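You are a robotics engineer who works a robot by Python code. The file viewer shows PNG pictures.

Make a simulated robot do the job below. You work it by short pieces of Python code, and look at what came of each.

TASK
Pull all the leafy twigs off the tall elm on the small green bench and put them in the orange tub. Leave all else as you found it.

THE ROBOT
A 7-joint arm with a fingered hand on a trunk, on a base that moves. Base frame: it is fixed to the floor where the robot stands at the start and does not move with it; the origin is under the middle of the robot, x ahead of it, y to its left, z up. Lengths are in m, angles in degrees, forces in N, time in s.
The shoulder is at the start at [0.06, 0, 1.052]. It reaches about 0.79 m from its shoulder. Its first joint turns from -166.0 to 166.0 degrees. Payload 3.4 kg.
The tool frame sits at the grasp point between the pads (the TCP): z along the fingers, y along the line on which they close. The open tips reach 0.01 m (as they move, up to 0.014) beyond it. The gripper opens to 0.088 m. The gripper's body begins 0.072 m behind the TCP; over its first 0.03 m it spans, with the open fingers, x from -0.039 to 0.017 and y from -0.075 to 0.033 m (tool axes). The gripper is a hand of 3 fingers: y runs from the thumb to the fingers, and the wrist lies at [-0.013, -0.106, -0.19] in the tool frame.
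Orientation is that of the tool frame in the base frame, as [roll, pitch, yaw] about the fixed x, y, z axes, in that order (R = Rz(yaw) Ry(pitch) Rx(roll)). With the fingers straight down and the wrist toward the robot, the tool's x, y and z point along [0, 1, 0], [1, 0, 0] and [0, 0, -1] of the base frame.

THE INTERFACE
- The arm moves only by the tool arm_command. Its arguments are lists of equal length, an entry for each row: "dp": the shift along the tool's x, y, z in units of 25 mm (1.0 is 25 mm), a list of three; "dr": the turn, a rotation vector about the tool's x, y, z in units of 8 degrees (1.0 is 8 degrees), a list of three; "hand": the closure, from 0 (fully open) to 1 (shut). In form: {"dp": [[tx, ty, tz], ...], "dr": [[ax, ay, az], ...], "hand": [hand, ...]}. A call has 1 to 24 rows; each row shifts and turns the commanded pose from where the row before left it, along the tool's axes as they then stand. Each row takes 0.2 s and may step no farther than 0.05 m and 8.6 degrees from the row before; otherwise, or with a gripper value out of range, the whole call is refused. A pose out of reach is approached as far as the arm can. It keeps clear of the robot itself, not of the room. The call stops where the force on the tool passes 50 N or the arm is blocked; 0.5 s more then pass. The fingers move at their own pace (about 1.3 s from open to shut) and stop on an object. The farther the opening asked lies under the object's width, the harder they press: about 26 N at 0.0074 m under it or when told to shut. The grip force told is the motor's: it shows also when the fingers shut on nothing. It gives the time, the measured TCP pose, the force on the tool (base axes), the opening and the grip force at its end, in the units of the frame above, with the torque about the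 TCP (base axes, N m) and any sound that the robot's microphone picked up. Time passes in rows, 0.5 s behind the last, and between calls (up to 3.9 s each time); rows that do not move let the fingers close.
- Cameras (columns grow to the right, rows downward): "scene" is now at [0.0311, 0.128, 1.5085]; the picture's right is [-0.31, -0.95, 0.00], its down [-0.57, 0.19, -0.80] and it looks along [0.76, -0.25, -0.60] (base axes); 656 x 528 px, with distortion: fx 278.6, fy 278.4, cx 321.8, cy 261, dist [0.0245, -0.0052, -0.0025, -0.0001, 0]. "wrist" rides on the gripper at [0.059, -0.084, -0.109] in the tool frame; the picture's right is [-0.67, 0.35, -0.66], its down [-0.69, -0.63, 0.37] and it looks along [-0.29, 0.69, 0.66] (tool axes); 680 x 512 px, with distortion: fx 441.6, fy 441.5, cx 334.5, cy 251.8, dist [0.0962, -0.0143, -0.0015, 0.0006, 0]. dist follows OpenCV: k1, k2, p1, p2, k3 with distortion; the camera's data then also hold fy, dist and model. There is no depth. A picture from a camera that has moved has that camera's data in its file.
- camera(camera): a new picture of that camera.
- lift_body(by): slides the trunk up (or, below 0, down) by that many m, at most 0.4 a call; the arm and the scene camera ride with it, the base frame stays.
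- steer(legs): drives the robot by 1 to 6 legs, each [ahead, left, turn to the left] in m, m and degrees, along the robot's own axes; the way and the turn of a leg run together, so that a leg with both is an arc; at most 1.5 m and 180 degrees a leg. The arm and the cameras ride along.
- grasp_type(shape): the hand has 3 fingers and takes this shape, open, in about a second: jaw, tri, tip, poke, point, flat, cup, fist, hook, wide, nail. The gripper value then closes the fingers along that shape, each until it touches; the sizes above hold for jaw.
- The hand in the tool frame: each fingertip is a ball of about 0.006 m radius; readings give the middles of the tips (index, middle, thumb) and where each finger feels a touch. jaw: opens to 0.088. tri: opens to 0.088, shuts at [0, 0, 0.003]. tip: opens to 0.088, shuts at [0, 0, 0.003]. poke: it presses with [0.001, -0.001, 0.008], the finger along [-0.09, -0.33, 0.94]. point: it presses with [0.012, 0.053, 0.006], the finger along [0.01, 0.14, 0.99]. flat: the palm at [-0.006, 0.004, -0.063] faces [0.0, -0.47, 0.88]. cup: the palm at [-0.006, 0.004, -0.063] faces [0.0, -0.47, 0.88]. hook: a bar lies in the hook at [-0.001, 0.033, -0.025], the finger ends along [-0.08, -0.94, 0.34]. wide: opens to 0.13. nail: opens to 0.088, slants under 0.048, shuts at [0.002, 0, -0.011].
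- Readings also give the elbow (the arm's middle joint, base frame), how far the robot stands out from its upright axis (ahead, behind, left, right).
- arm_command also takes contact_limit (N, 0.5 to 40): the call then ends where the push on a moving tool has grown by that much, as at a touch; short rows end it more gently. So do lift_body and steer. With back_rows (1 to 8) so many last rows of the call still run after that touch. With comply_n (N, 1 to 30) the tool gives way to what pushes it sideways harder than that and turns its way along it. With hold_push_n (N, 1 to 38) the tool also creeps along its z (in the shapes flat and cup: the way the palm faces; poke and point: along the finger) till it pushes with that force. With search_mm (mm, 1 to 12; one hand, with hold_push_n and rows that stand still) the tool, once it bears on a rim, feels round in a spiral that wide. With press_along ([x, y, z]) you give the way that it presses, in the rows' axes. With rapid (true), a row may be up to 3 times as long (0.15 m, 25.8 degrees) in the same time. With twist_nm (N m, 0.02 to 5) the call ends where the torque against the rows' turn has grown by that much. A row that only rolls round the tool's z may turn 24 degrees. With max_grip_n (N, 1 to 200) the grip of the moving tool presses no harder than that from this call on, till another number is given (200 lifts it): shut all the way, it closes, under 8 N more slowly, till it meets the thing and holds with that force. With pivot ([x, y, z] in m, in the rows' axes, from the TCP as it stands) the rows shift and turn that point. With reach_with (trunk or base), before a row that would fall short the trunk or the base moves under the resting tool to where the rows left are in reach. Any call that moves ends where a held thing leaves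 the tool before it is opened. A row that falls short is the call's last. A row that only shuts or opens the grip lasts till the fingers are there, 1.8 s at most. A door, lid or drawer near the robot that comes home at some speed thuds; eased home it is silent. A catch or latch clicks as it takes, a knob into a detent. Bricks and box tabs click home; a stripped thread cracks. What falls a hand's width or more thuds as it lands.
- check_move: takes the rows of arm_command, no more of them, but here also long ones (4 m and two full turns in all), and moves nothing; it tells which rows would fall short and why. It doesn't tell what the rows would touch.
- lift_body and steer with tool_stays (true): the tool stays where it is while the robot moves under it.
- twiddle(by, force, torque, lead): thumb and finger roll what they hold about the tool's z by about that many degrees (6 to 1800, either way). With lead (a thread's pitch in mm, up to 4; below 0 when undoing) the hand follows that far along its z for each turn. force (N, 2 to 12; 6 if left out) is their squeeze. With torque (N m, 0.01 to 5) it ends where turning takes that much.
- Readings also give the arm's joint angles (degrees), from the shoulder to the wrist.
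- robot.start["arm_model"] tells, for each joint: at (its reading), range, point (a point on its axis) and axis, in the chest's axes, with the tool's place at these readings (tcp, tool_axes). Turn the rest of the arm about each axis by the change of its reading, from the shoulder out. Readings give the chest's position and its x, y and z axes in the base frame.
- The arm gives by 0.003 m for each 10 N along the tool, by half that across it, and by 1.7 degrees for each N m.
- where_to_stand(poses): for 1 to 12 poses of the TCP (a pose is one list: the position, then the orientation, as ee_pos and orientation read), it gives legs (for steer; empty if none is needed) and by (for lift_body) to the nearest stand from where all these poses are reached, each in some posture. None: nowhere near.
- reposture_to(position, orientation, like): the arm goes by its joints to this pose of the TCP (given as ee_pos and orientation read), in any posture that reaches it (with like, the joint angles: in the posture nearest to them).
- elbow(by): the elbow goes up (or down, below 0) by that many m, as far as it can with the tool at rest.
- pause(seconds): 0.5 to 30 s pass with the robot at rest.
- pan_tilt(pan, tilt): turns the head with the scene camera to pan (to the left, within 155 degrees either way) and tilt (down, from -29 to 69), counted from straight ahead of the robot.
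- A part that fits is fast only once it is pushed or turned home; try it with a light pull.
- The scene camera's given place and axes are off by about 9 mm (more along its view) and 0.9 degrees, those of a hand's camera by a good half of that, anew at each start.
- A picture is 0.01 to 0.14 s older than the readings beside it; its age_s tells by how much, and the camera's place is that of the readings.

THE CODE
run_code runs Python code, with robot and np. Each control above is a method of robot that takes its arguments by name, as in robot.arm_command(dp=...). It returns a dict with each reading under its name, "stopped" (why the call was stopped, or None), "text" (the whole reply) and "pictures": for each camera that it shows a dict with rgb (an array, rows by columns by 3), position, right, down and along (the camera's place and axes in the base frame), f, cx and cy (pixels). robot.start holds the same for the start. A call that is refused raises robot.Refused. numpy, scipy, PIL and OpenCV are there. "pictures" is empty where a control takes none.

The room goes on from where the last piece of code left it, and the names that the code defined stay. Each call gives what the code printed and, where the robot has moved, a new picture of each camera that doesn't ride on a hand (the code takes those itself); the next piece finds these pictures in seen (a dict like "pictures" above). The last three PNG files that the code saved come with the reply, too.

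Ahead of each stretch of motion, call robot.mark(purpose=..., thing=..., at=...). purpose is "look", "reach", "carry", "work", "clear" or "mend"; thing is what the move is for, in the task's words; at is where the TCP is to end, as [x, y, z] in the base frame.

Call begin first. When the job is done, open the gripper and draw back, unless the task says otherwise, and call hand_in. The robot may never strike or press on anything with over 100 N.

Request:
begin()

```text
The code runs in /workdir/runs/start0.
t: 0.0
ee_pos: [0.3427, -0.2032, 1.2381]
orientation: [180.0, 0.0, 90.0]
wrist_force: [0.4, -0.4, -0.8]
torque: [-0.01, 0.02, -0.02]
grip_width: 0.0876
grasp_force: 0.1
shape: jaw
fingertips: [[0.0049, 0.0487, 0.0024], [-0.0089, 0.0497, 0.0028], [0.0004, -0.0508, 0.0011]]
joint angles: [60.1, -9.9, 7.8, 84.7, 30.1, 81.4, -50.4]
elbow: [0.0575, 0.0136, 1.313]
trunk travel left (down, up): [-0.525, 0.065]
robot x, y, heading: [-0.0018, -0.0023, -0.0]
stands out: [0.407, 0.275, 0.27, 0.27]
chest position: [-0.0015, 0.0001, 1.0513]
chest axes: [[1.0, 0.0, 0.0007], [0.0, 1.0, -0.0003], [-0.0007, 0.0003, 1.0]]
head pan, tilt: [-18.3, 37.3]
at 0 s; pictures: scene
```

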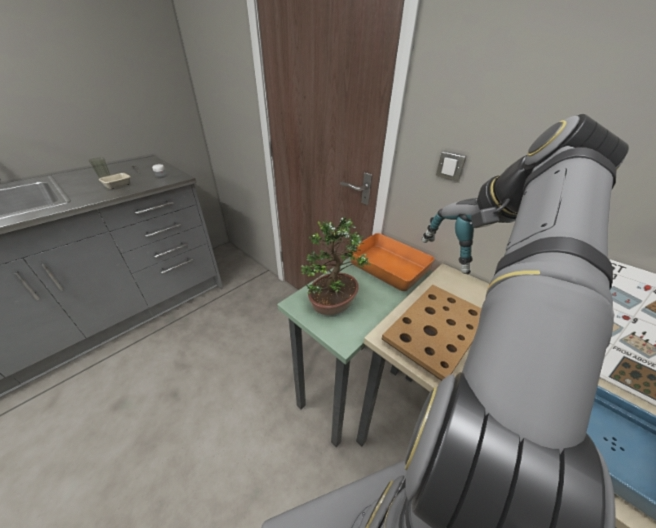

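```python
import numpy as np, cv2
from PIL import Image
print(robot.start.keys())
for k,v in robot.start.items():
    if k not in('pictures','text'): print(k,v)
p=robot.start['pictures']['scene']
print({k:v for k,v in p.items() if k!='rgb'})
im=Image.fromarray(p['rgb']).crop((260,190,460,370)).resize((1200,1080),Image.LANCZOS); im.save('z.png')
r=robot.camera(camera='wrist'); w=r['pictures']['wrist']; print({k:v for k,v in w.items() if k!='rgb'})
Image.fromarray(w['rgb']).save('w.png')
```

```text
dict_keys(['stopped', 'text', 't', 'ee_pos', 'orientation', 'wrist_force', 'torque', 'grip_width', 'grasp_force', 'shape', 'fingertips', 'joint angles', 'elbow', 'trunk travel left (down, up)', 'robot x, y, heading', 'stands out', 'chest position', 'chest axes', 'head pan, tilt', 'pictures', 'arm_model'])
stopped None
t 0.0
ee_pos [0.3427, -0.2032, 1.2381]
orientation [180.0, 0.0, 90.0]
wrist_force [0.4, -0.4, -0.8]
torque [-0.01, 0.02, -0.02]
grip_width 0.0876
grasp_force 0.1
shape jaw
fingertips [[0.0049, 0.0487, 0.0024], [-0.0089, 0.0497, 0.0028], [0.0004, -0.0508, 0.0011]]
joint angles [60.1, -9.9, 7.8, 84.7, 30.1, 81.4, -50.4]
elbow [0.0575, 0.0136, 1.313]
trunk travel left (down, up) [-0.525, 0.065]
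robot x, y, heading [-0.0018, -0.0023, -0.0]
stands out [0.407, 0.275, 0.27, 0.27]
chest position [-0.0015, 0.0001, 1.0513]
chest axes [[1.0, 0.0, 0.0007], [0.0, 1.0, -0.0003], [-0.0007, 0.0003, 1.0]]
head pan, tilt [-18.3, 37.3]
arm_model {'at': [60.13, -9.92, 7.76, 84.74, 30.09, 81.44, -50.42], 'range': [[-164.0, 164.0], [-84.0, 118.0], [-147.0, 147.0], [2.0, 147.0], [-164.0, 164.0], [-115.0, 115.0], [-172.0, 172.0]], 'point': [[0.0606, -0.0003, -0.1532], [0.0607, -0.0003, 0.0003], [0.054, 0.0113, 0.0773], [0.0592, 0.0118, 0.2627], [0.1133, -0.0564, 0.3215], [0.2386, -0.2174, 0.3764], [0.2807, -0.2174, 0.3204]], 'axis': [[-0.0007, 0.0003, -1.0], [0.8672, 0.498, -0.0004], [-0.0852, 0.1491, 0.9851], [0.793, 0.6088, -0.0236], [0.5929, -0.7622, 0.2596], [0.6159, 0.637, 0.4636], [0.6013, 0.0003, -0.799]], 'slides': [False, False, False, False, False, False, False], 'tcp': [0.3443, -0.2047, 0.1865], 'tool_axes': [[0.0, 1.0, 0.0003], [1.0, 0.0, -0.0007], [-0.0007, 0.0003, -1.0]]}
{'position': array([0.0311, 0.128 , 1.5085]), 'right': array([-3.141e-01, -9.494e-01,  1.000e-04]), 'down': array([-0.5743,  0.19  , -0.7963]), 'along': array([ 0.756 , -0.2502, -0.6049]), 'f': 278.6, 'cx': 321.8, 'cy': 261.0, 'fy': 278.4, 'dist': array([ 0.0245, -0.0052, -0.0025, -0.0001,  0.    ]), 'model': 'radial', 'age_s': 0.107}
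{'position': array([ 0.2597, -0.1445,  1.3471]), 'right': array([ 0.3474, -0.6698,  0.6563]), 'down': array([-0.6283, -0.6857, -0.3674]), 'along': array([ 0.6962, -0.2847, -0.659 ]), 'f': 441.6, 'cx': 334.5, 'cy': 251.8, 'fy': 441.5, 'dist': array([ 0.0962, -0.0143, -0.0015,  0.0006,  0.    ]), 'model': 'radial', 'age_s': 0.104}
at 0 s; pictures: z.png, w.png
```

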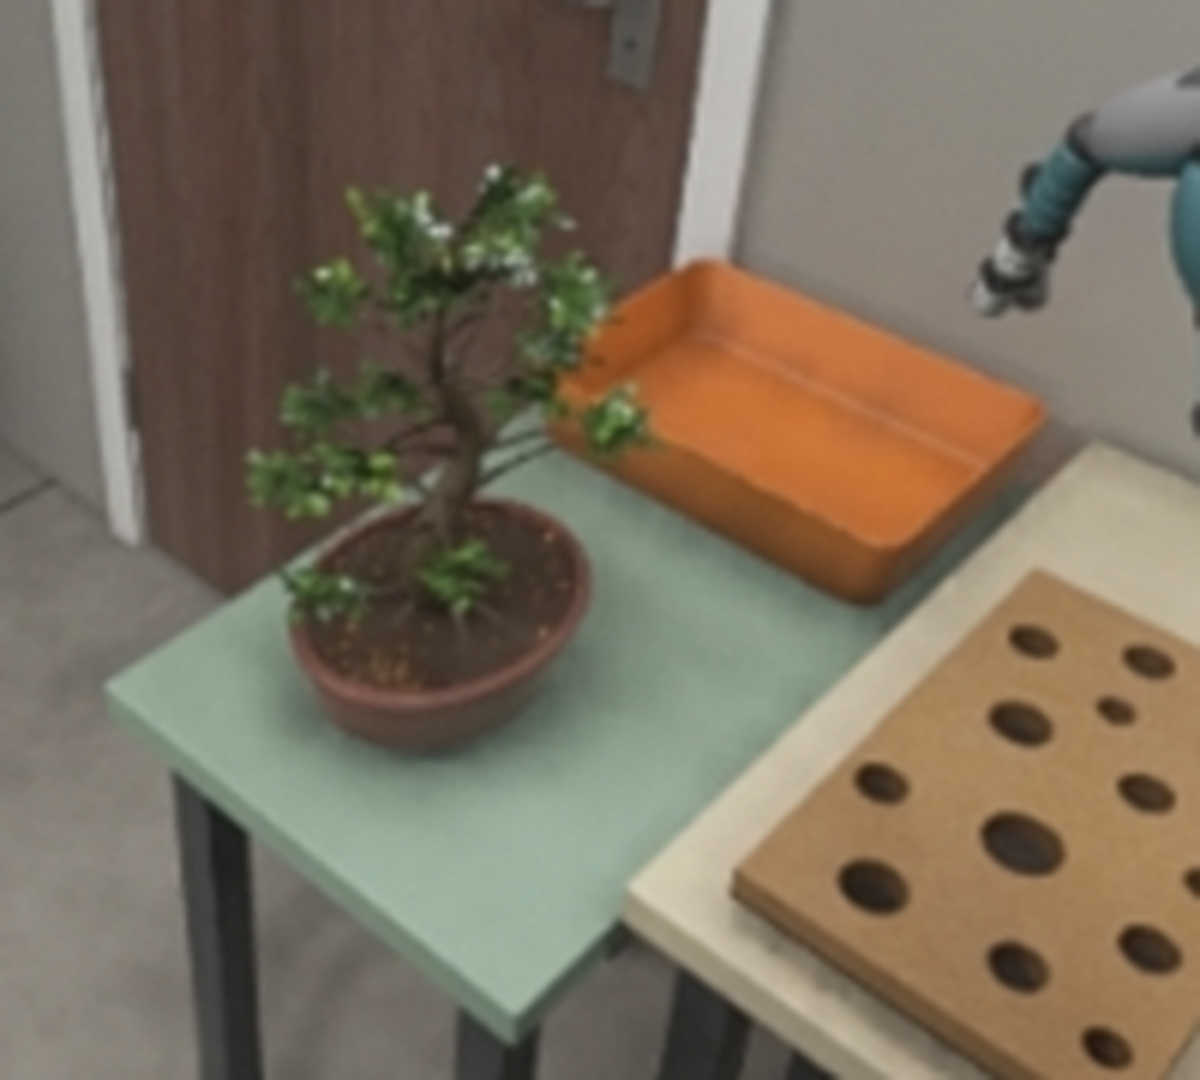

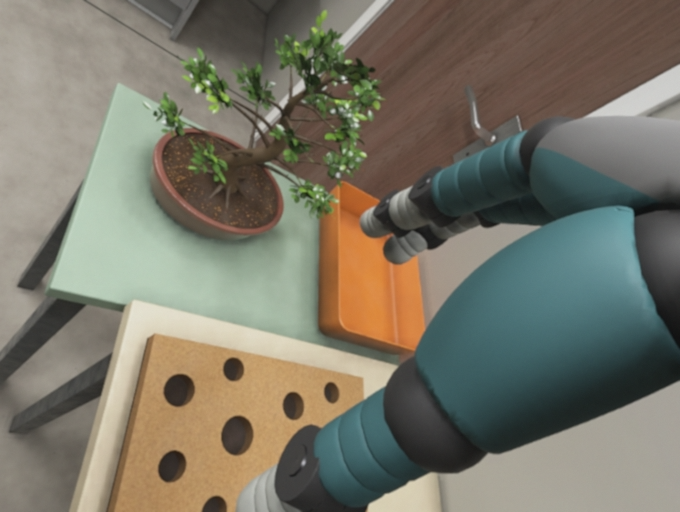

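```python
W0=w; S0=robot.start['pictures']['scene']
def zoom(p,box,s,name):
    a=p['rgb'] if isinstance(p,dict) else p
    Image.fromarray(np.clip(a,0,255).astype('uint8')).crop(box).resize((int((box[2]-box[0])*s),int((box[3]-box[1])*s)),Image.BICUBIC).save(name)
def stack(cam,n=6):
    ps=[robot.camera(camera=cam)['pictures'][cam] for i in range(n)]
    p=dict(ps[0]); p['rgb']=np.mean([q['rgb'].astype(float) for q in ps],0).round().astype('uint8'); 
    print('noise',np.std([q['rgb'].astype(float) for q in ps],0).mean())
    return p
W0=stack('wrist');S0=stack('scene')
zoom(W0,(130,0,400,250),5,'w.png'); zoom(S0,(290,205,390,325),10,'z.png')
```

```text
noise 5.630296822773184
noise 0.6651594753115224
at 0 s; pictures: w.png, z.png
```

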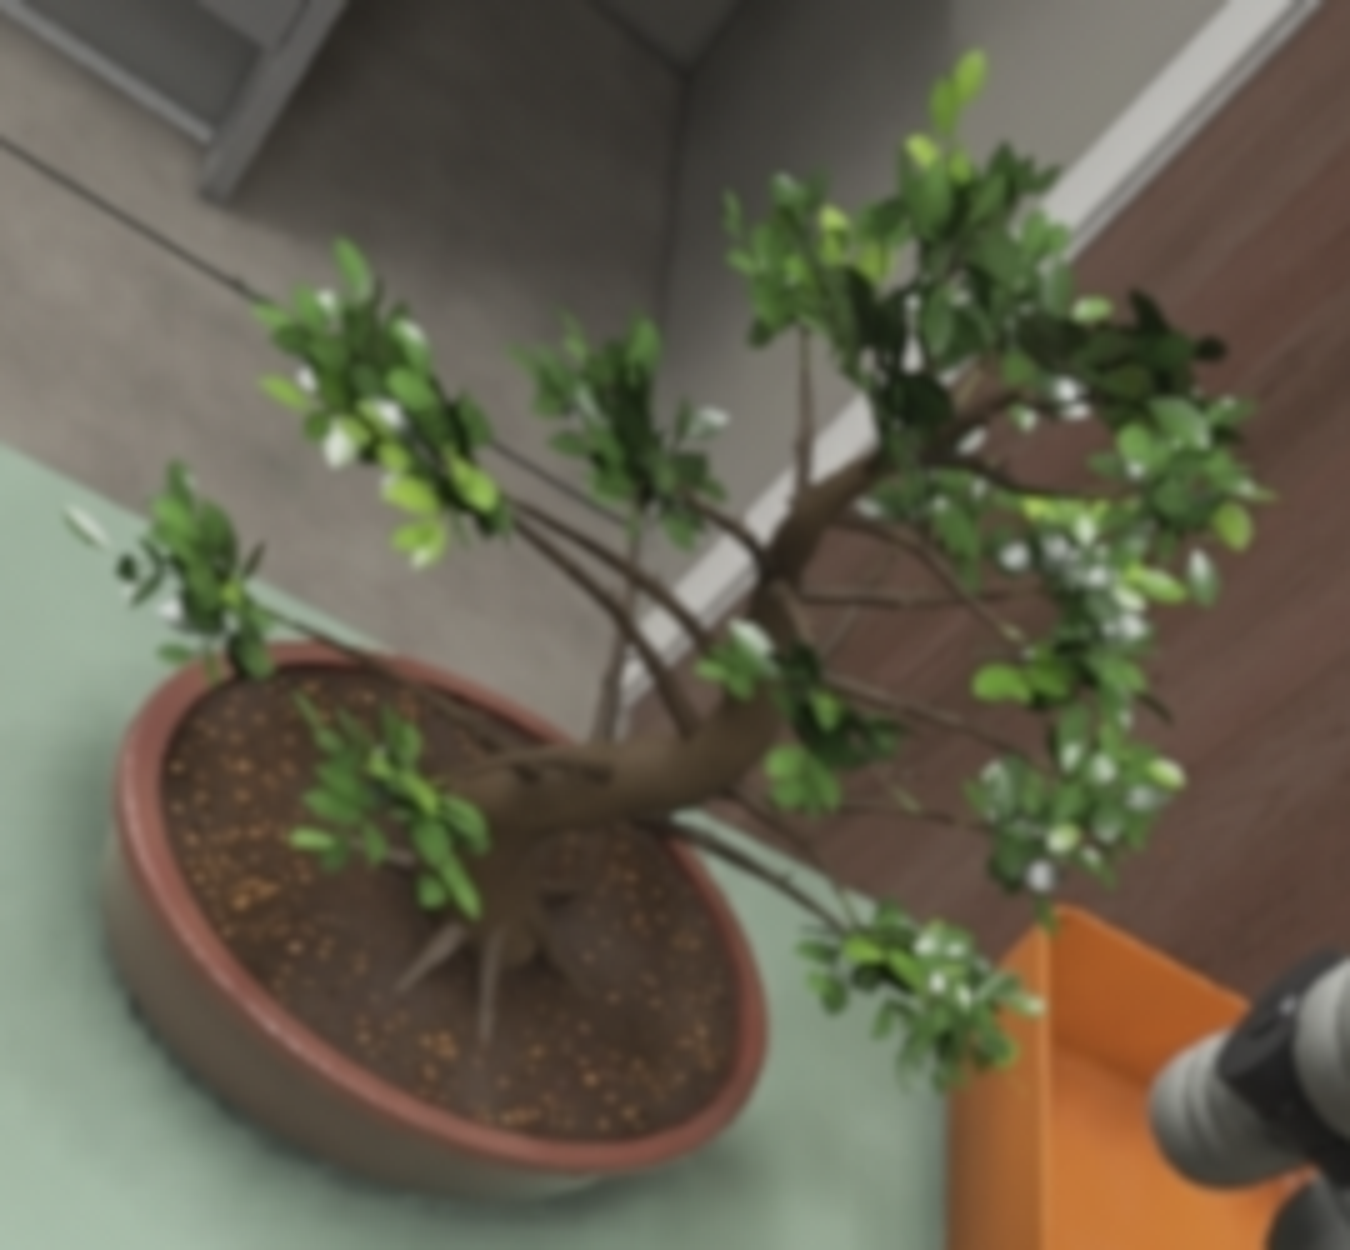

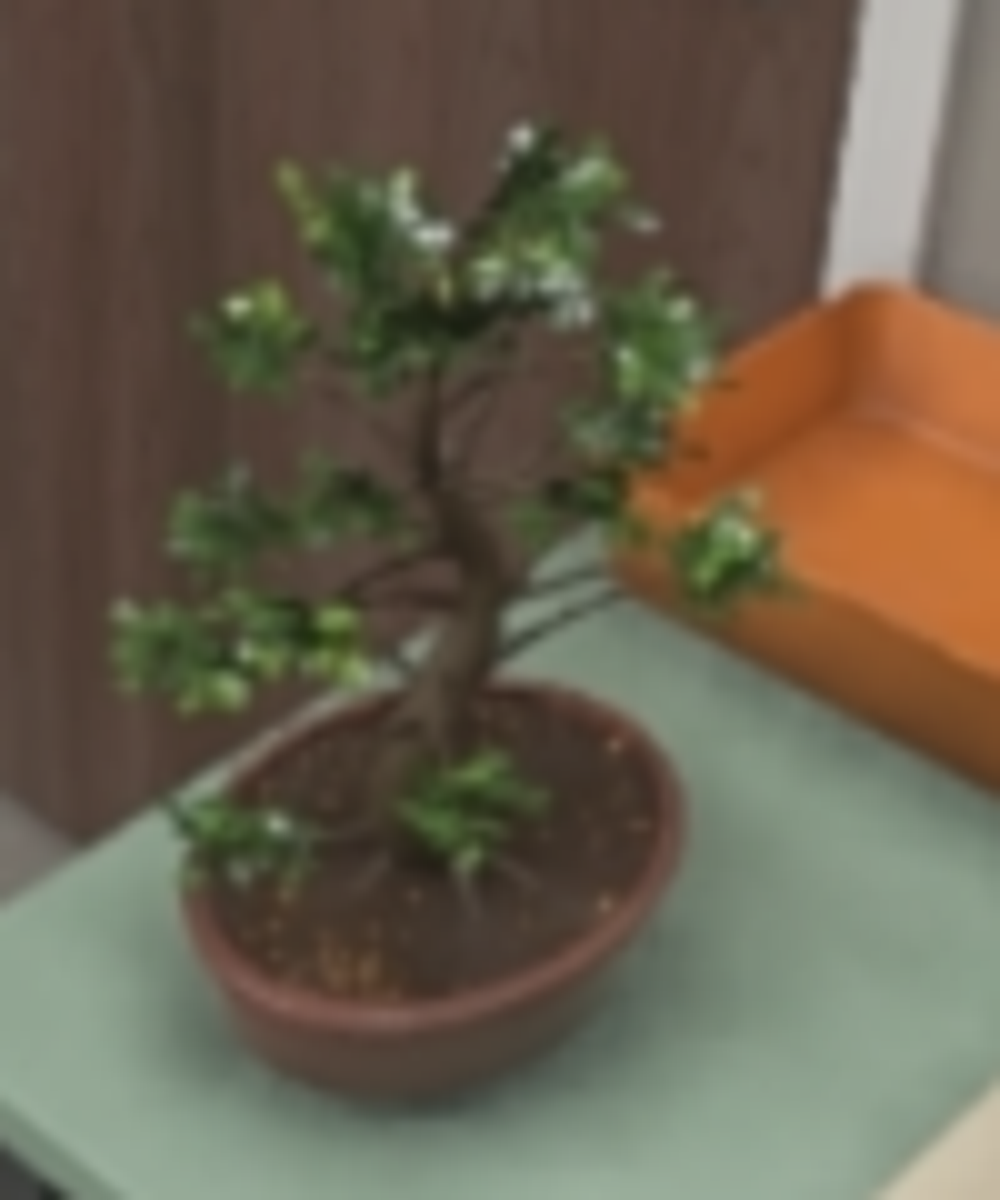

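```python
from scipy.spatial.transform import Rotation as Rot
def Kmat(p): return np.array([[p['f'],0,p['cx']],[0,p['fy'],p['cy']],[0,0,1.]])
def Rc(p):
    M=np.array([p['right'],p['down'],p['along']],float).T
    u,s,vt=np.linalg.svd(M); return u@vt
def ray(p,uv):
    n=cv2.undistortPoints(np.array(uv,float).reshape(1,1,2),Kmat(p),np.array(p['dist'],float)).ravel()
    d=Rc(p)@np.array([n[0],n[1],1]); return np.array(p['position'],float),d/np.linalg.norm(d)
def proj(p,X):
    X=np.atleast_2d(np.array(X,float)); Xc=(X-p['position'])@Rc(p)
    uv,_=cv2.projectPoints(Xc.reshape(-1,1,3),np.zeros(3),np.zeros(3),Kmat(p),np.array(p['dist'],float)); return uv.reshape(-1,2)
def tri(obs):
    A=np.zeros((3,3));b=np.zeros(3)
    for p,uv in obs:
        o,d=ray(p,uv);M=np.eye(3)-np.outer(d,d);A+=M;b+=M@o
    X=np.linalg.solve(A,b)
    return X,[np.round(proj(p,X)[0]-uv,1) for p,uv in obs]
def onz(p,uv,z):
    o,d=ray(p,uv);return o+d*(z-o[2])/d[2]
s=lambda x,y:(260+x/6-.5,190+y/6-.5)
for n,a,b in [('bench left',s(105,688),(118,83)),('bench near',s(515,1020),(47,290)),('table corner',s(628,888),(133,300)),('cork',s(735,873),(155,334)),('hole',s(875,885),(179,389)),('tub near',s(885,548),(340,330)),('tub left',s(555,385),(340,181))]:
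    print(n,*tri([(S0,a),(W0,b)]))
zoom(S0,(0,0,656,528),2,'z.png')
zoom(W0,(0,0,680,512),2,'w.png')
```

```text
bench left [0.7935931  0.05742079 0.74851485] [array([-0.8, -2.5]), array([-4.1,  5. ])]
bench near [ 0.49445112 -0.1016082   0.73207415] [array([-0.5, -0.6]), array([-0.7,  1.8])]
table corner [ 0.53401881 -0.18064129  0.76270766] [array([-0.9, -1. ]), array([-1.1,  3.2])]
cork [ 0.50496339 -0.22619248  0.7913643 ] [array([-0.8, -0.8]), array([-0.7,  2.7])]
hole [ 0.47141834 -0.2905765   0.79412219] [array([-0.4, -0.2]), array([-0.1,  1.1])]
tub near [ 0.80653605 -0.52997868  0.68130939] [array([-0.2, -0.2]), array([-0.2,  0.6])]
tub left [ 0.89399276 -0.28891746  0.85180392] [array([-0.1, -5.2]), array([-9.9,  6.5])]
at 0 s; pictures: z.png, w.png
```

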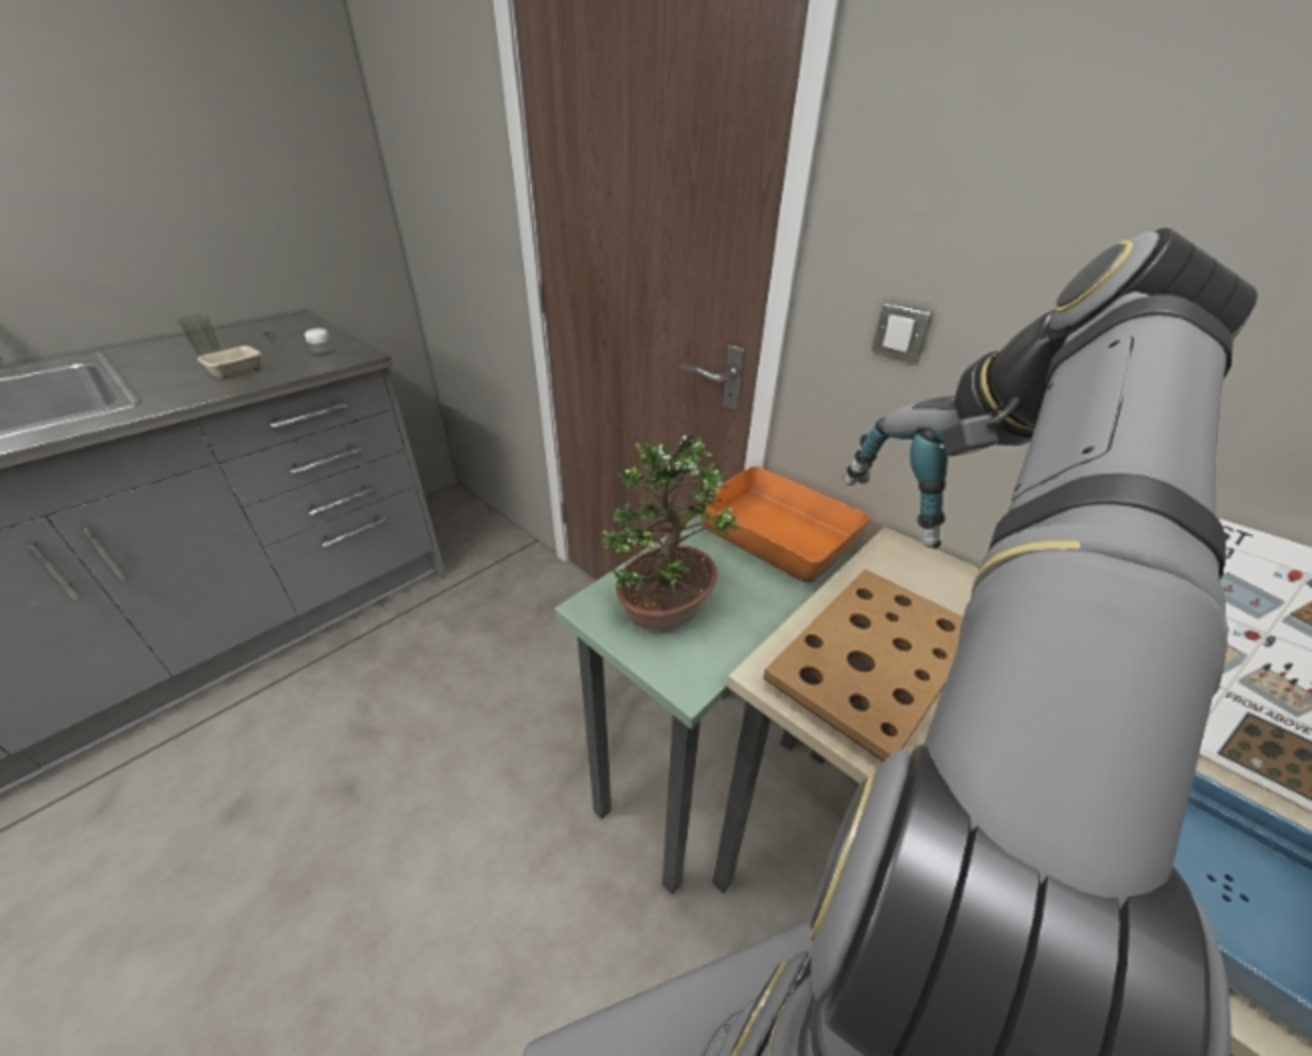

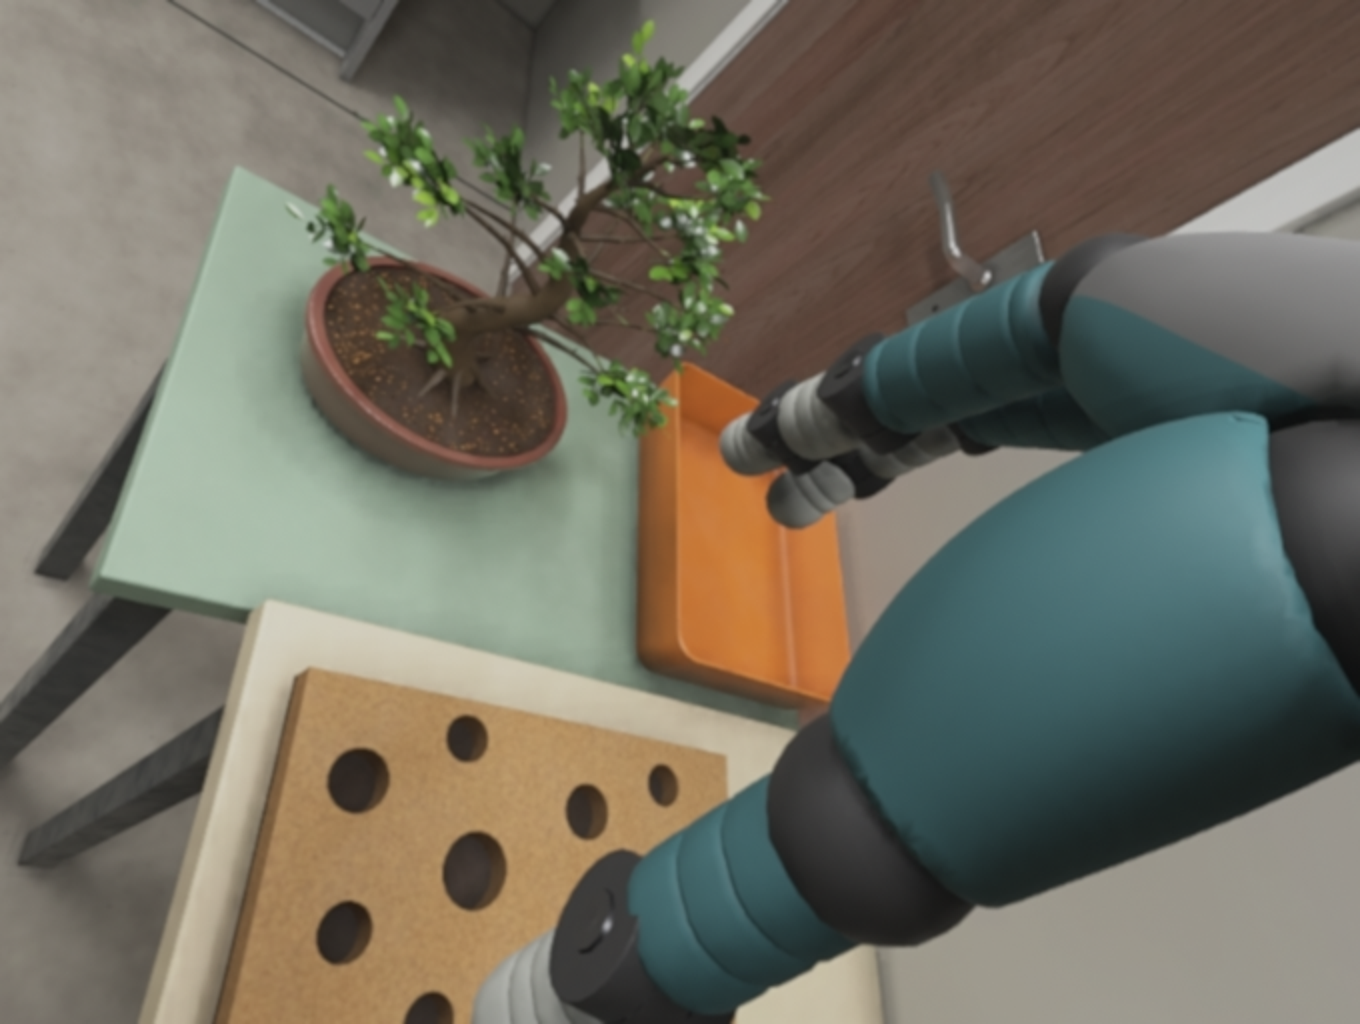

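```python
robot.mark(purpose='look',thing='the table beside the small green bench',at=[0.3427,-0.2032,1.2381])
r=robot.pan_tilt(pan=-80,tilt=37)
S1=stack('scene',3); zoom(S1,(0,0,656,528),2,'z.png')
print(r['text'])
```

```text
noise 0.5387995270441487
t: 1.7
ee_pos: [0.3428, -0.2032, 1.2381]
orientation: [179.9, 0.0, 90.0]
wrist_force: [-0.1, 0.1, -0.6]
torque: [0.04, 0.01, 0.0]
grip_width: 0.0876
grasp_force: 0.0
shape: jaw
fingertips: [[0.0049, 0.0487, 0.0024], [-0.0089, 0.0497, 0.0028], [0.0004, -0.0508, 0.0011]]
joint angles: [60.1, -10.0, 7.8, 84.8, 30.1, 81.4, -50.4]
elbow: [0.0575, 0.0136, 1.313]
trunk travel left (down, up): [-0.525, 0.065]
robot x, y, heading: [-0.0018, -0.0023, -0.0]
stands out: [0.407, 0.275, 0.27, 0.27]
chest position: [-0.0015, 0.0001, 1.0513]
chest axes: [[1.0, 0.0, 0.0007], [0.0, 1.0, -0.0003], [-0.0007, 0.0003, 1.0]]
head pan, tilt: [-80.0, 37.1]
at 2 s; pictures: scene, z.png
```

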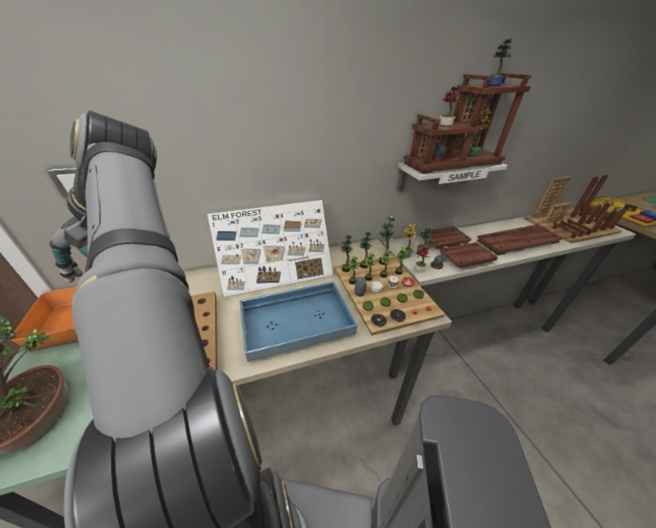

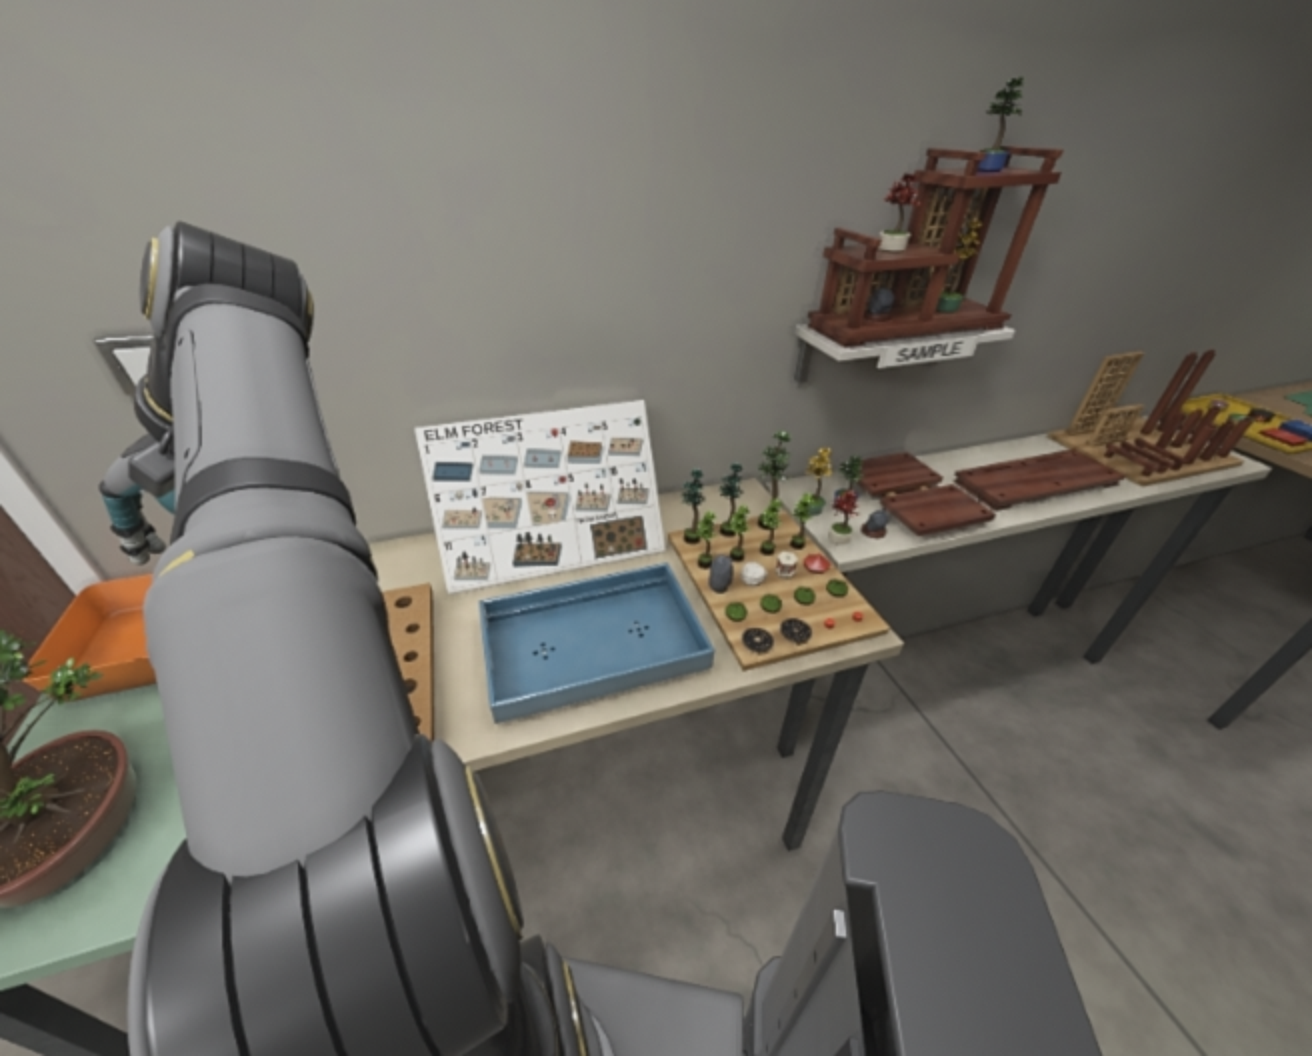

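```python
print(S1['position'],S0['position'])
h=lambda x,y:(x/2-.25,y/2-.25)
np.set_printoptions(precision=4,suppress=True,linewidth=150)
for n,uv,z in [('leg1 foot',h(601,818),0),('leg2 foot',h(672,893),0),('table leg',h(722,892),0),('door left frame',h(563,562),0),('room corner',h(459,484),0),('counter foot',h(443,574),0),('counter foot2',h(0,795),0),
   ('bench L',s(105,688),.74),('bench N',s(515,1020),.74),('bench left edge far',s(545,410),.74),('table c',s(628,888),.765),('table back',s(1095,443),.765),('tub bottom near',s(865,602),.74),('tub bottom left',s(553,440),.74),
   ('tub top near',s(885,548),.80),('tub top R',s(1045,408),.80),('tub top far',s(708,258),.80),('tub top left',s(555,385),.80),('trunk base',s(435,590),.81)]:
    print(n,onz(S0,uv,z))
for n,uv,z in [('bench L',h(237,166),.74),('bench N',h(100,578),.74),('table c',h(268,599),.765),('tub bot near',h(642,660),.74),('tub top near',h(684,652),.80),('tub top left',h(684,364),.80),('trunk base',h(460,365),.81)]:
    print(n,onz(W0,uv,z))
ws=lambda x,y:(130+x/5-.4,y/5-.4); ss=lambda x,y:(290+x/10-.45,205+y/10-.45)
for n,a,b in [('top leaf',ss(288,175),ws(970,65)),('low left tuft',ss(245,840),ws(200,570)),('low front tuft',ss(470,810),ws(400,800)),('right tuft',ss(725,555),ws(930,990)),('root',ss(470,915),ws(400,990))]:
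    print(n,*tri([(S0,ss(0,0) if 0 else a),(W0,b)]))
zoom(S1,(0,290,100,470),6,'z.png')
```

```text
[-0.0441  0.0628  1.5088] [0.0311 0.128  1.5085]
leg1 foot [0.7309 0.0156 0.    ]
leg2 foot [ 0.5108 -0.1007  0.    ]
table leg [ 0.4756 -0.2144  0.    ]
door left frame [ 1.7665 -0.0968  0.    ]
room corner [2.4968 0.2683 0.    ]
counter foot [1.8446 0.3704 0.    ]
counter foot2 [1.3034 1.5224 0.    ]
bench L [0.788  0.0561 0.74  ]
bench N [ 0.4874 -0.1001  0.74  ]
bench left edge far [ 0.973  -0.3228  0.74  ]
table c [ 0.528  -0.1809  0.765 ]
table back [ 0.7796 -0.6696  0.765 ]
tub bottom near [ 0.7067 -0.4411  0.74  ]
tub bottom left [ 0.9361 -0.3137  0.74  ]
tub top near [ 0.694  -0.4357  0.8   ]
tub top R [ 0.7897 -0.6246  0.8   ]
tub top far [ 1.0485 -0.4932  0.8   ]
tub top left [ 0.9254 -0.3064  0.8   ]
trunk base [ 0.7372 -0.1452  0.81  ]
bench L [0.8157 0.064  0.74  ]
bench N [ 0.4966 -0.1019  0.74  ]
table c [ 0.5385 -0.1787  0.765 ]
tub bot near [ 0.7285 -0.4584  0.74  ]
tub top near [ 0.7198 -0.4608  0.8   ]
tub top left [ 1.0024 -0.318   0.8   ]
trunk base [ 0.7658 -0.1586  0.81  ]
top leaf [ 0.74   -0.097   1.1064] [array([ 0.4, -4.3]), array([-10.7,   6.7])]
low left tuft [ 0.667  -0.0528  0.91  ] [array([-1.1, -3.4]), array([-6.1,  7.2])]
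low front tuft [ 0.6492 -0.1217  0.9196] [array([-1.3, -3.6]), array([-6.4,  7.7])]
right tuft [ 0.7449 -0.2564  0.9207] [array([-0.7, -3.3]), array([-5.8,  5.6])]
root [ 0.724  -0.1554  0.7866] [array([-0.9, -1.8]), array([-2.7,  4. ])]
at 2 s; pictures: z.png
```

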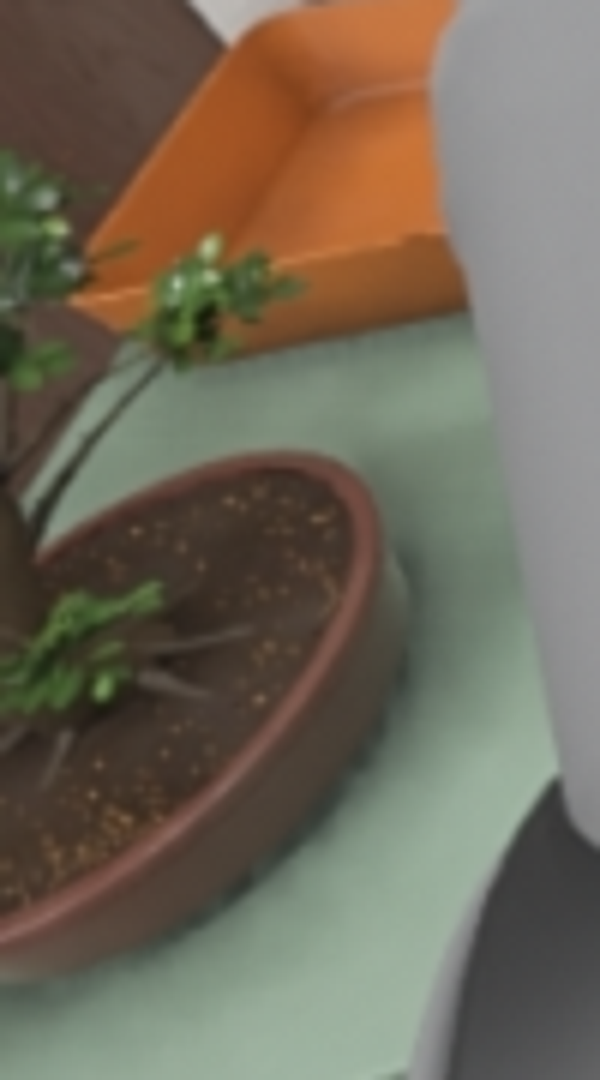

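```python
import pickle
N0=np.array([0.49,-0.10]); U=np.array([np.cos(np.radians(27.5)),np.sin(np.radians(27.5))]); V=np.array([U[1],-U[0]])
def uv2xy(u,v): return N0+u*U+v*V
def xy2uv(p): d=np.array(p[:2])-N0; return np.array([d@U,d@V])
def leg(cur,tgt):
    th=np.radians(tgt[2]-cur[2]); h0=np.radians(cur[2]); d=np.array(tgt[:2])-np.array(cur[:2])
    a=-h0-th/2; k=1 if abs(th)<1e-6 else (th/2)/np.sin(th/2)
    return [float(k*(np.cos(a)*d[0]-np.sin(a)*d[1])),float(k*(np.sin(a)*d[0]+np.cos(a)*d[1])),float(np.degrees(th))]
def tcp_at(b):
    h0=np.radians(b[2]); return [float(b[0]+np.cos(h0)*.343+np.sin(h0)*.203),float(b[1]+np.sin(h0)*.343-np.cos(h0)*.203),1.238]
VIEWS={'W0':W0,'S0':S0,'S1':S1}
def snap(name,cam,n=3):
    rs=[robot.camera(camera=cam) for i in range(n)]
    ps=[q['pictures'][cam] for q in rs]
    p=dict(ps[-1]); p['rgb']=np.mean([q['rgb'].astype(float) for q in ps],0).round().astype('uint8')
    p['raw']=[q['rgb'] for q in ps]; p['cam']=cam
    p['state']={k:v for k,v in last.items() if k not in('pictures','text')}
    VIEWS[name]=p; return p
P1=[*uv2xy(0.10,-0.43),-40]
robot.mark(purpose='reach',thing='the tall elm on the small green bench',at=tcp_at(P1))
robot.pan_tilt(pan=-20,tilt=42)
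L=leg([-0.0018,-0.0023,0],P1); print(P1,L)
last=robot.steer(legs=[L]); print(last['text'])
W1=snap('W1','wrist');S2=snap('S2','scene')
zoom(W1,(0,0,680,512),2,'w.png')
print([q.mean() for q in W1['raw']])
```

```text
[np.float64(0.38014917962675754), np.float64(0.3275895195901387), -40] [0.2511554019958173, 0.4497061377169106, -40.0]
t: 6.5
ee_pos: [0.514, -0.0387, 1.2376]
orientation: [179.9, -0.1, 50.3]
wrist_force: [-0.1, 0.0, 0.0]
torque: [-0.01, 0.0, -0.02]
grip_width: 0.0877
grasp_force: 0.0
shape: jaw
fingertips: [[0.0049, 0.0487, 0.0024], [-0.0089, 0.0497, 0.0028], [0.0004, -0.0508, 0.0011]]
joint angles: [60.1, -10.0, 7.8, 84.8, 30.1, 81.4, -50.4]
elbow: [0.4347, 0.3068, 1.3128]
trunk travel left (down, up): [-0.525, 0.065]
robot x, y, heading: [0.3826, 0.336, -39.6]
stands out: [0.406, 0.262, 0.269, 0.273]
chest position: [0.3817, 0.3392, 1.0518]
chest axes: [[0.7693, -0.6389, 0.0009], [0.6389, 0.7693, 0.0002], [-0.0009, 0.0004, 1.0]]
head pan, tilt: [-20.1, 41.9]
[np.float64(119.87609145220588), np.float64(121.11768152573529), np.float64(116.70264246323529)]
at 6 s; pictures: scene, w.png
```

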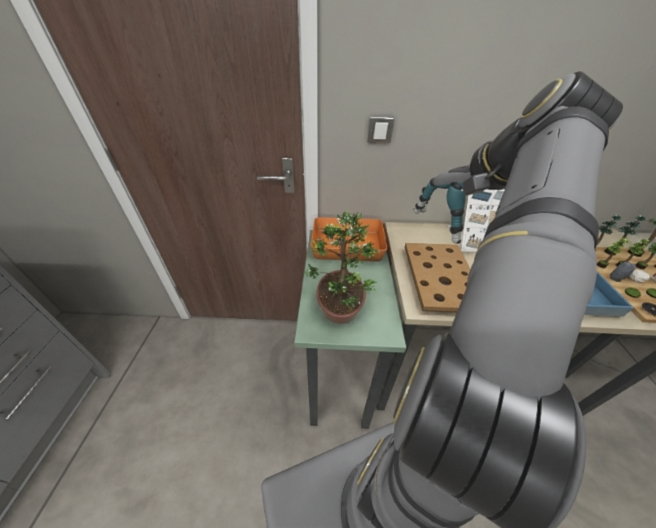

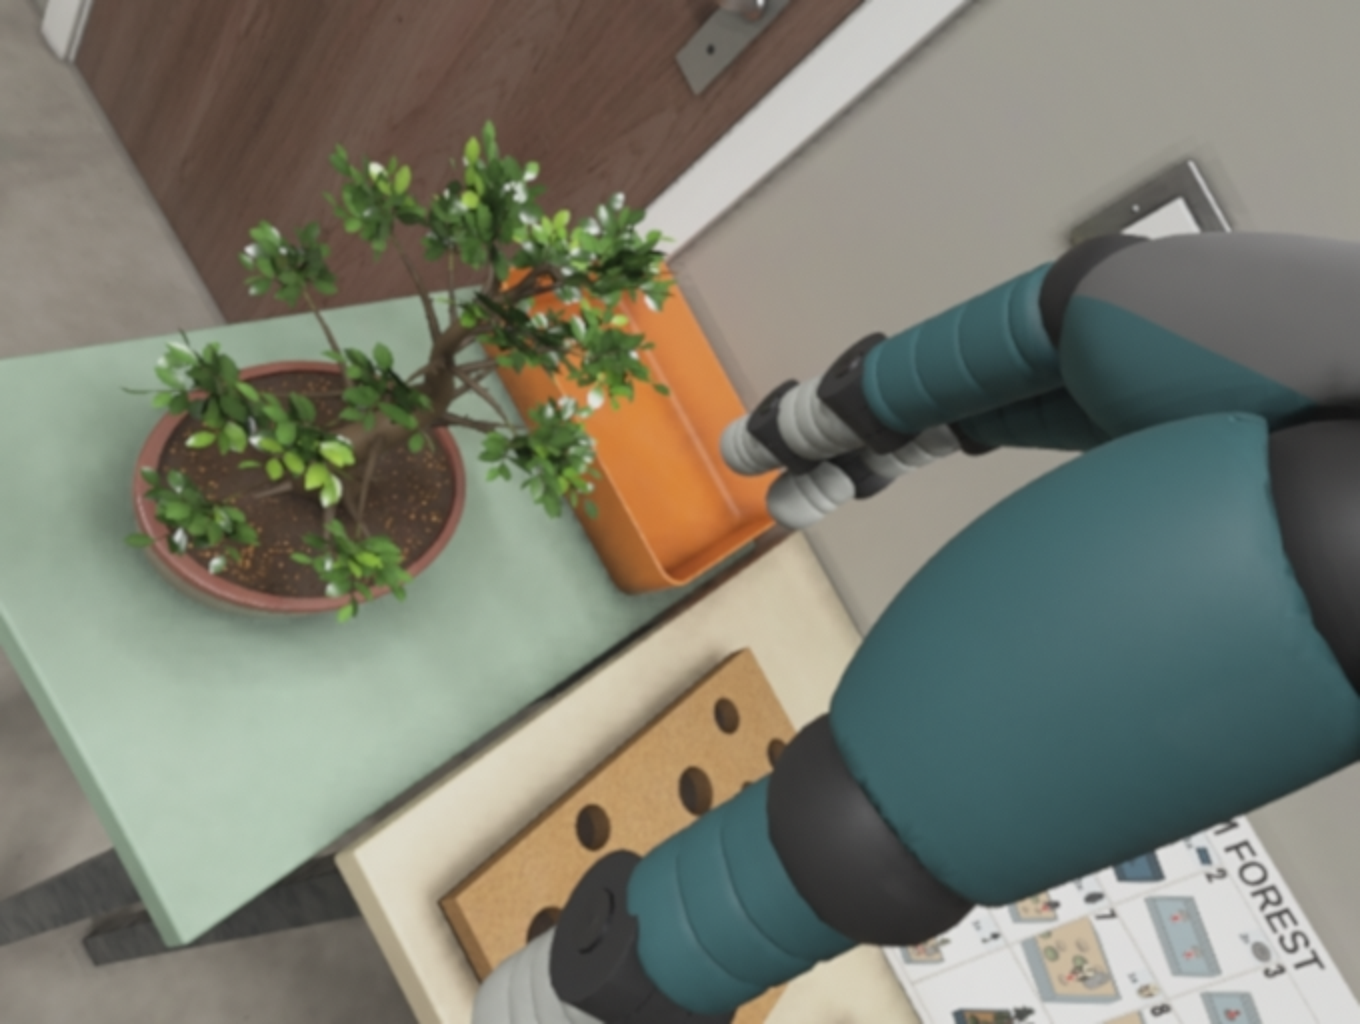

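```python
b=last['robot x, y, heading']
def torob(X,b):
    h0=np.radians(b[2]); d=np.array(X[:2])-b[:2]; return np.array([np.cos(h0)*d[0]+np.sin(h0)*d[1],-np.sin(h0)*d[0]+np.cos(h0)*d[1]])
for z in (.15,.25,.35,.45): print(z,torob(onz(S2,(262,481),z),b),torob(onz(S2,(392,424),z),b))
for n,uv,z in [('door floor L',(190,318),0),('door floor R',(296,321),0),('frame',(182,318),0),('leg L',(313,425),0),('leg R',(366,427),0),('counter',(110,376),0),('counter2',(0,518),0),('bench L',(295.5,342),.74),('bench N',(406,347),.74),('bench back L',(312,230),.74)]:
    X=onz(S2,uv,z); print(n,X,xy2uv(X))
for n,obs in [('cork corner',[(W0,h(310,668)),(W1,h(443,902))]),('hole1',[(W0,h(358,779)),(W1,h(545,925))]),('hole2',[(W0,h(467,737)),(W1,h(592,826))]),('hole3',[(W0,h(662,785)),(W1,h(726,716))]),('hole4',[(W0,h(586,811)),(W1,h(695,790))]),
  ('bench N',[(W0,h(100,578)),(W1,h(168,944))]),('tub near top',[(W0,h(690,658)),(W1,h(676,583))]),('handle end',[(S0,h(682,367)),(S2,(257,179))])]:
    X,e=tri(obs); print(n,X,xy2uv(X),e)
zoom(S2,(280,190,420,360),7,'z.png')
zoom(W1,(55,50,345,320),5,'w.png')
```

```text
0.15 [0.3289 0.2605] [ 0.3285 -0.311 ]
0.25 [0.3065 0.2506] [ 0.3061 -0.2786]
0.35 [0.284  0.2407] [ 0.2837 -0.2462]
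0.45 [0.2615 0.2308] [ 0.2612 -0.2137]
door floor L [ 1.7889 -0.111  -0.    ] [1.1471 0.6095]
door floor R [ 1.1764 -0.4384  0.    ] [0.4526 0.6171]
frame [ 1.8338 -0.085   0.    ] [1.1989 0.6072]
leg L [0.7617 0.0254 0.    ] [0.2989 0.0142]
leg R [ 0.5361 -0.0961  0.    ] [0.0427 0.0178]
counter [1.8508 0.3719 0.    ] [1.425  0.2097]
counter2 [1.6522 0.9176 0.    ] [ 1.5008 -0.366 ]
bench L [0.7918 0.0494 0.74  ] [0.3367 0.0069]
bench N [ 0.4923 -0.1053  0.74  ] [-0.0004  0.0058]
bench back L [ 1.0588 -0.4798  0.74  ] [0.3292 0.5996]
cork corner [ 0.4835 -0.2154  0.8434] [-0.059   0.0993] [array([-1.8,  0.2]), array([ 1.3, -1.4])]
hole1 [ 0.4568 -0.2801  0.8395] [-0.1126  0.1444] [array([ 2.7, -0.5]), array([-1.7,  2. ])]
hole2 [ 0.5088 -0.3162  0.8521] [-0.0831  0.2004] [array([ 0.9, -0.2]), array([-0.6,  0.7])]
hole3 [ 0.5748 -0.46    0.8519] [-0.091   0.3584] [array([ 0.8, -0.2]), array([-0.5,  0.5])]
hole4 [ 0.5228 -0.4138  0.8512] [-0.1158  0.2935] [array([ 1. , -0.2]), array([-0.6,  0.6])]
bench N [ 0.4899 -0.1021  0.7548] [-0.001   0.0018] [array([-1.3,  0. ]), array([ 1.1, -1. ])]
tub near top [ 0.6902 -0.4481  0.835 ] [0.0169 0.4012] [array([ 0., -0.]), array([-0.,  0.])]
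handle end [ 1.2469 -0.3718  0.989 ] [0.5459 0.5906] [array([ 0.1, -0.3]), array([0. , 0.4])]
at 6 s; pictures: z.png, w.png
```

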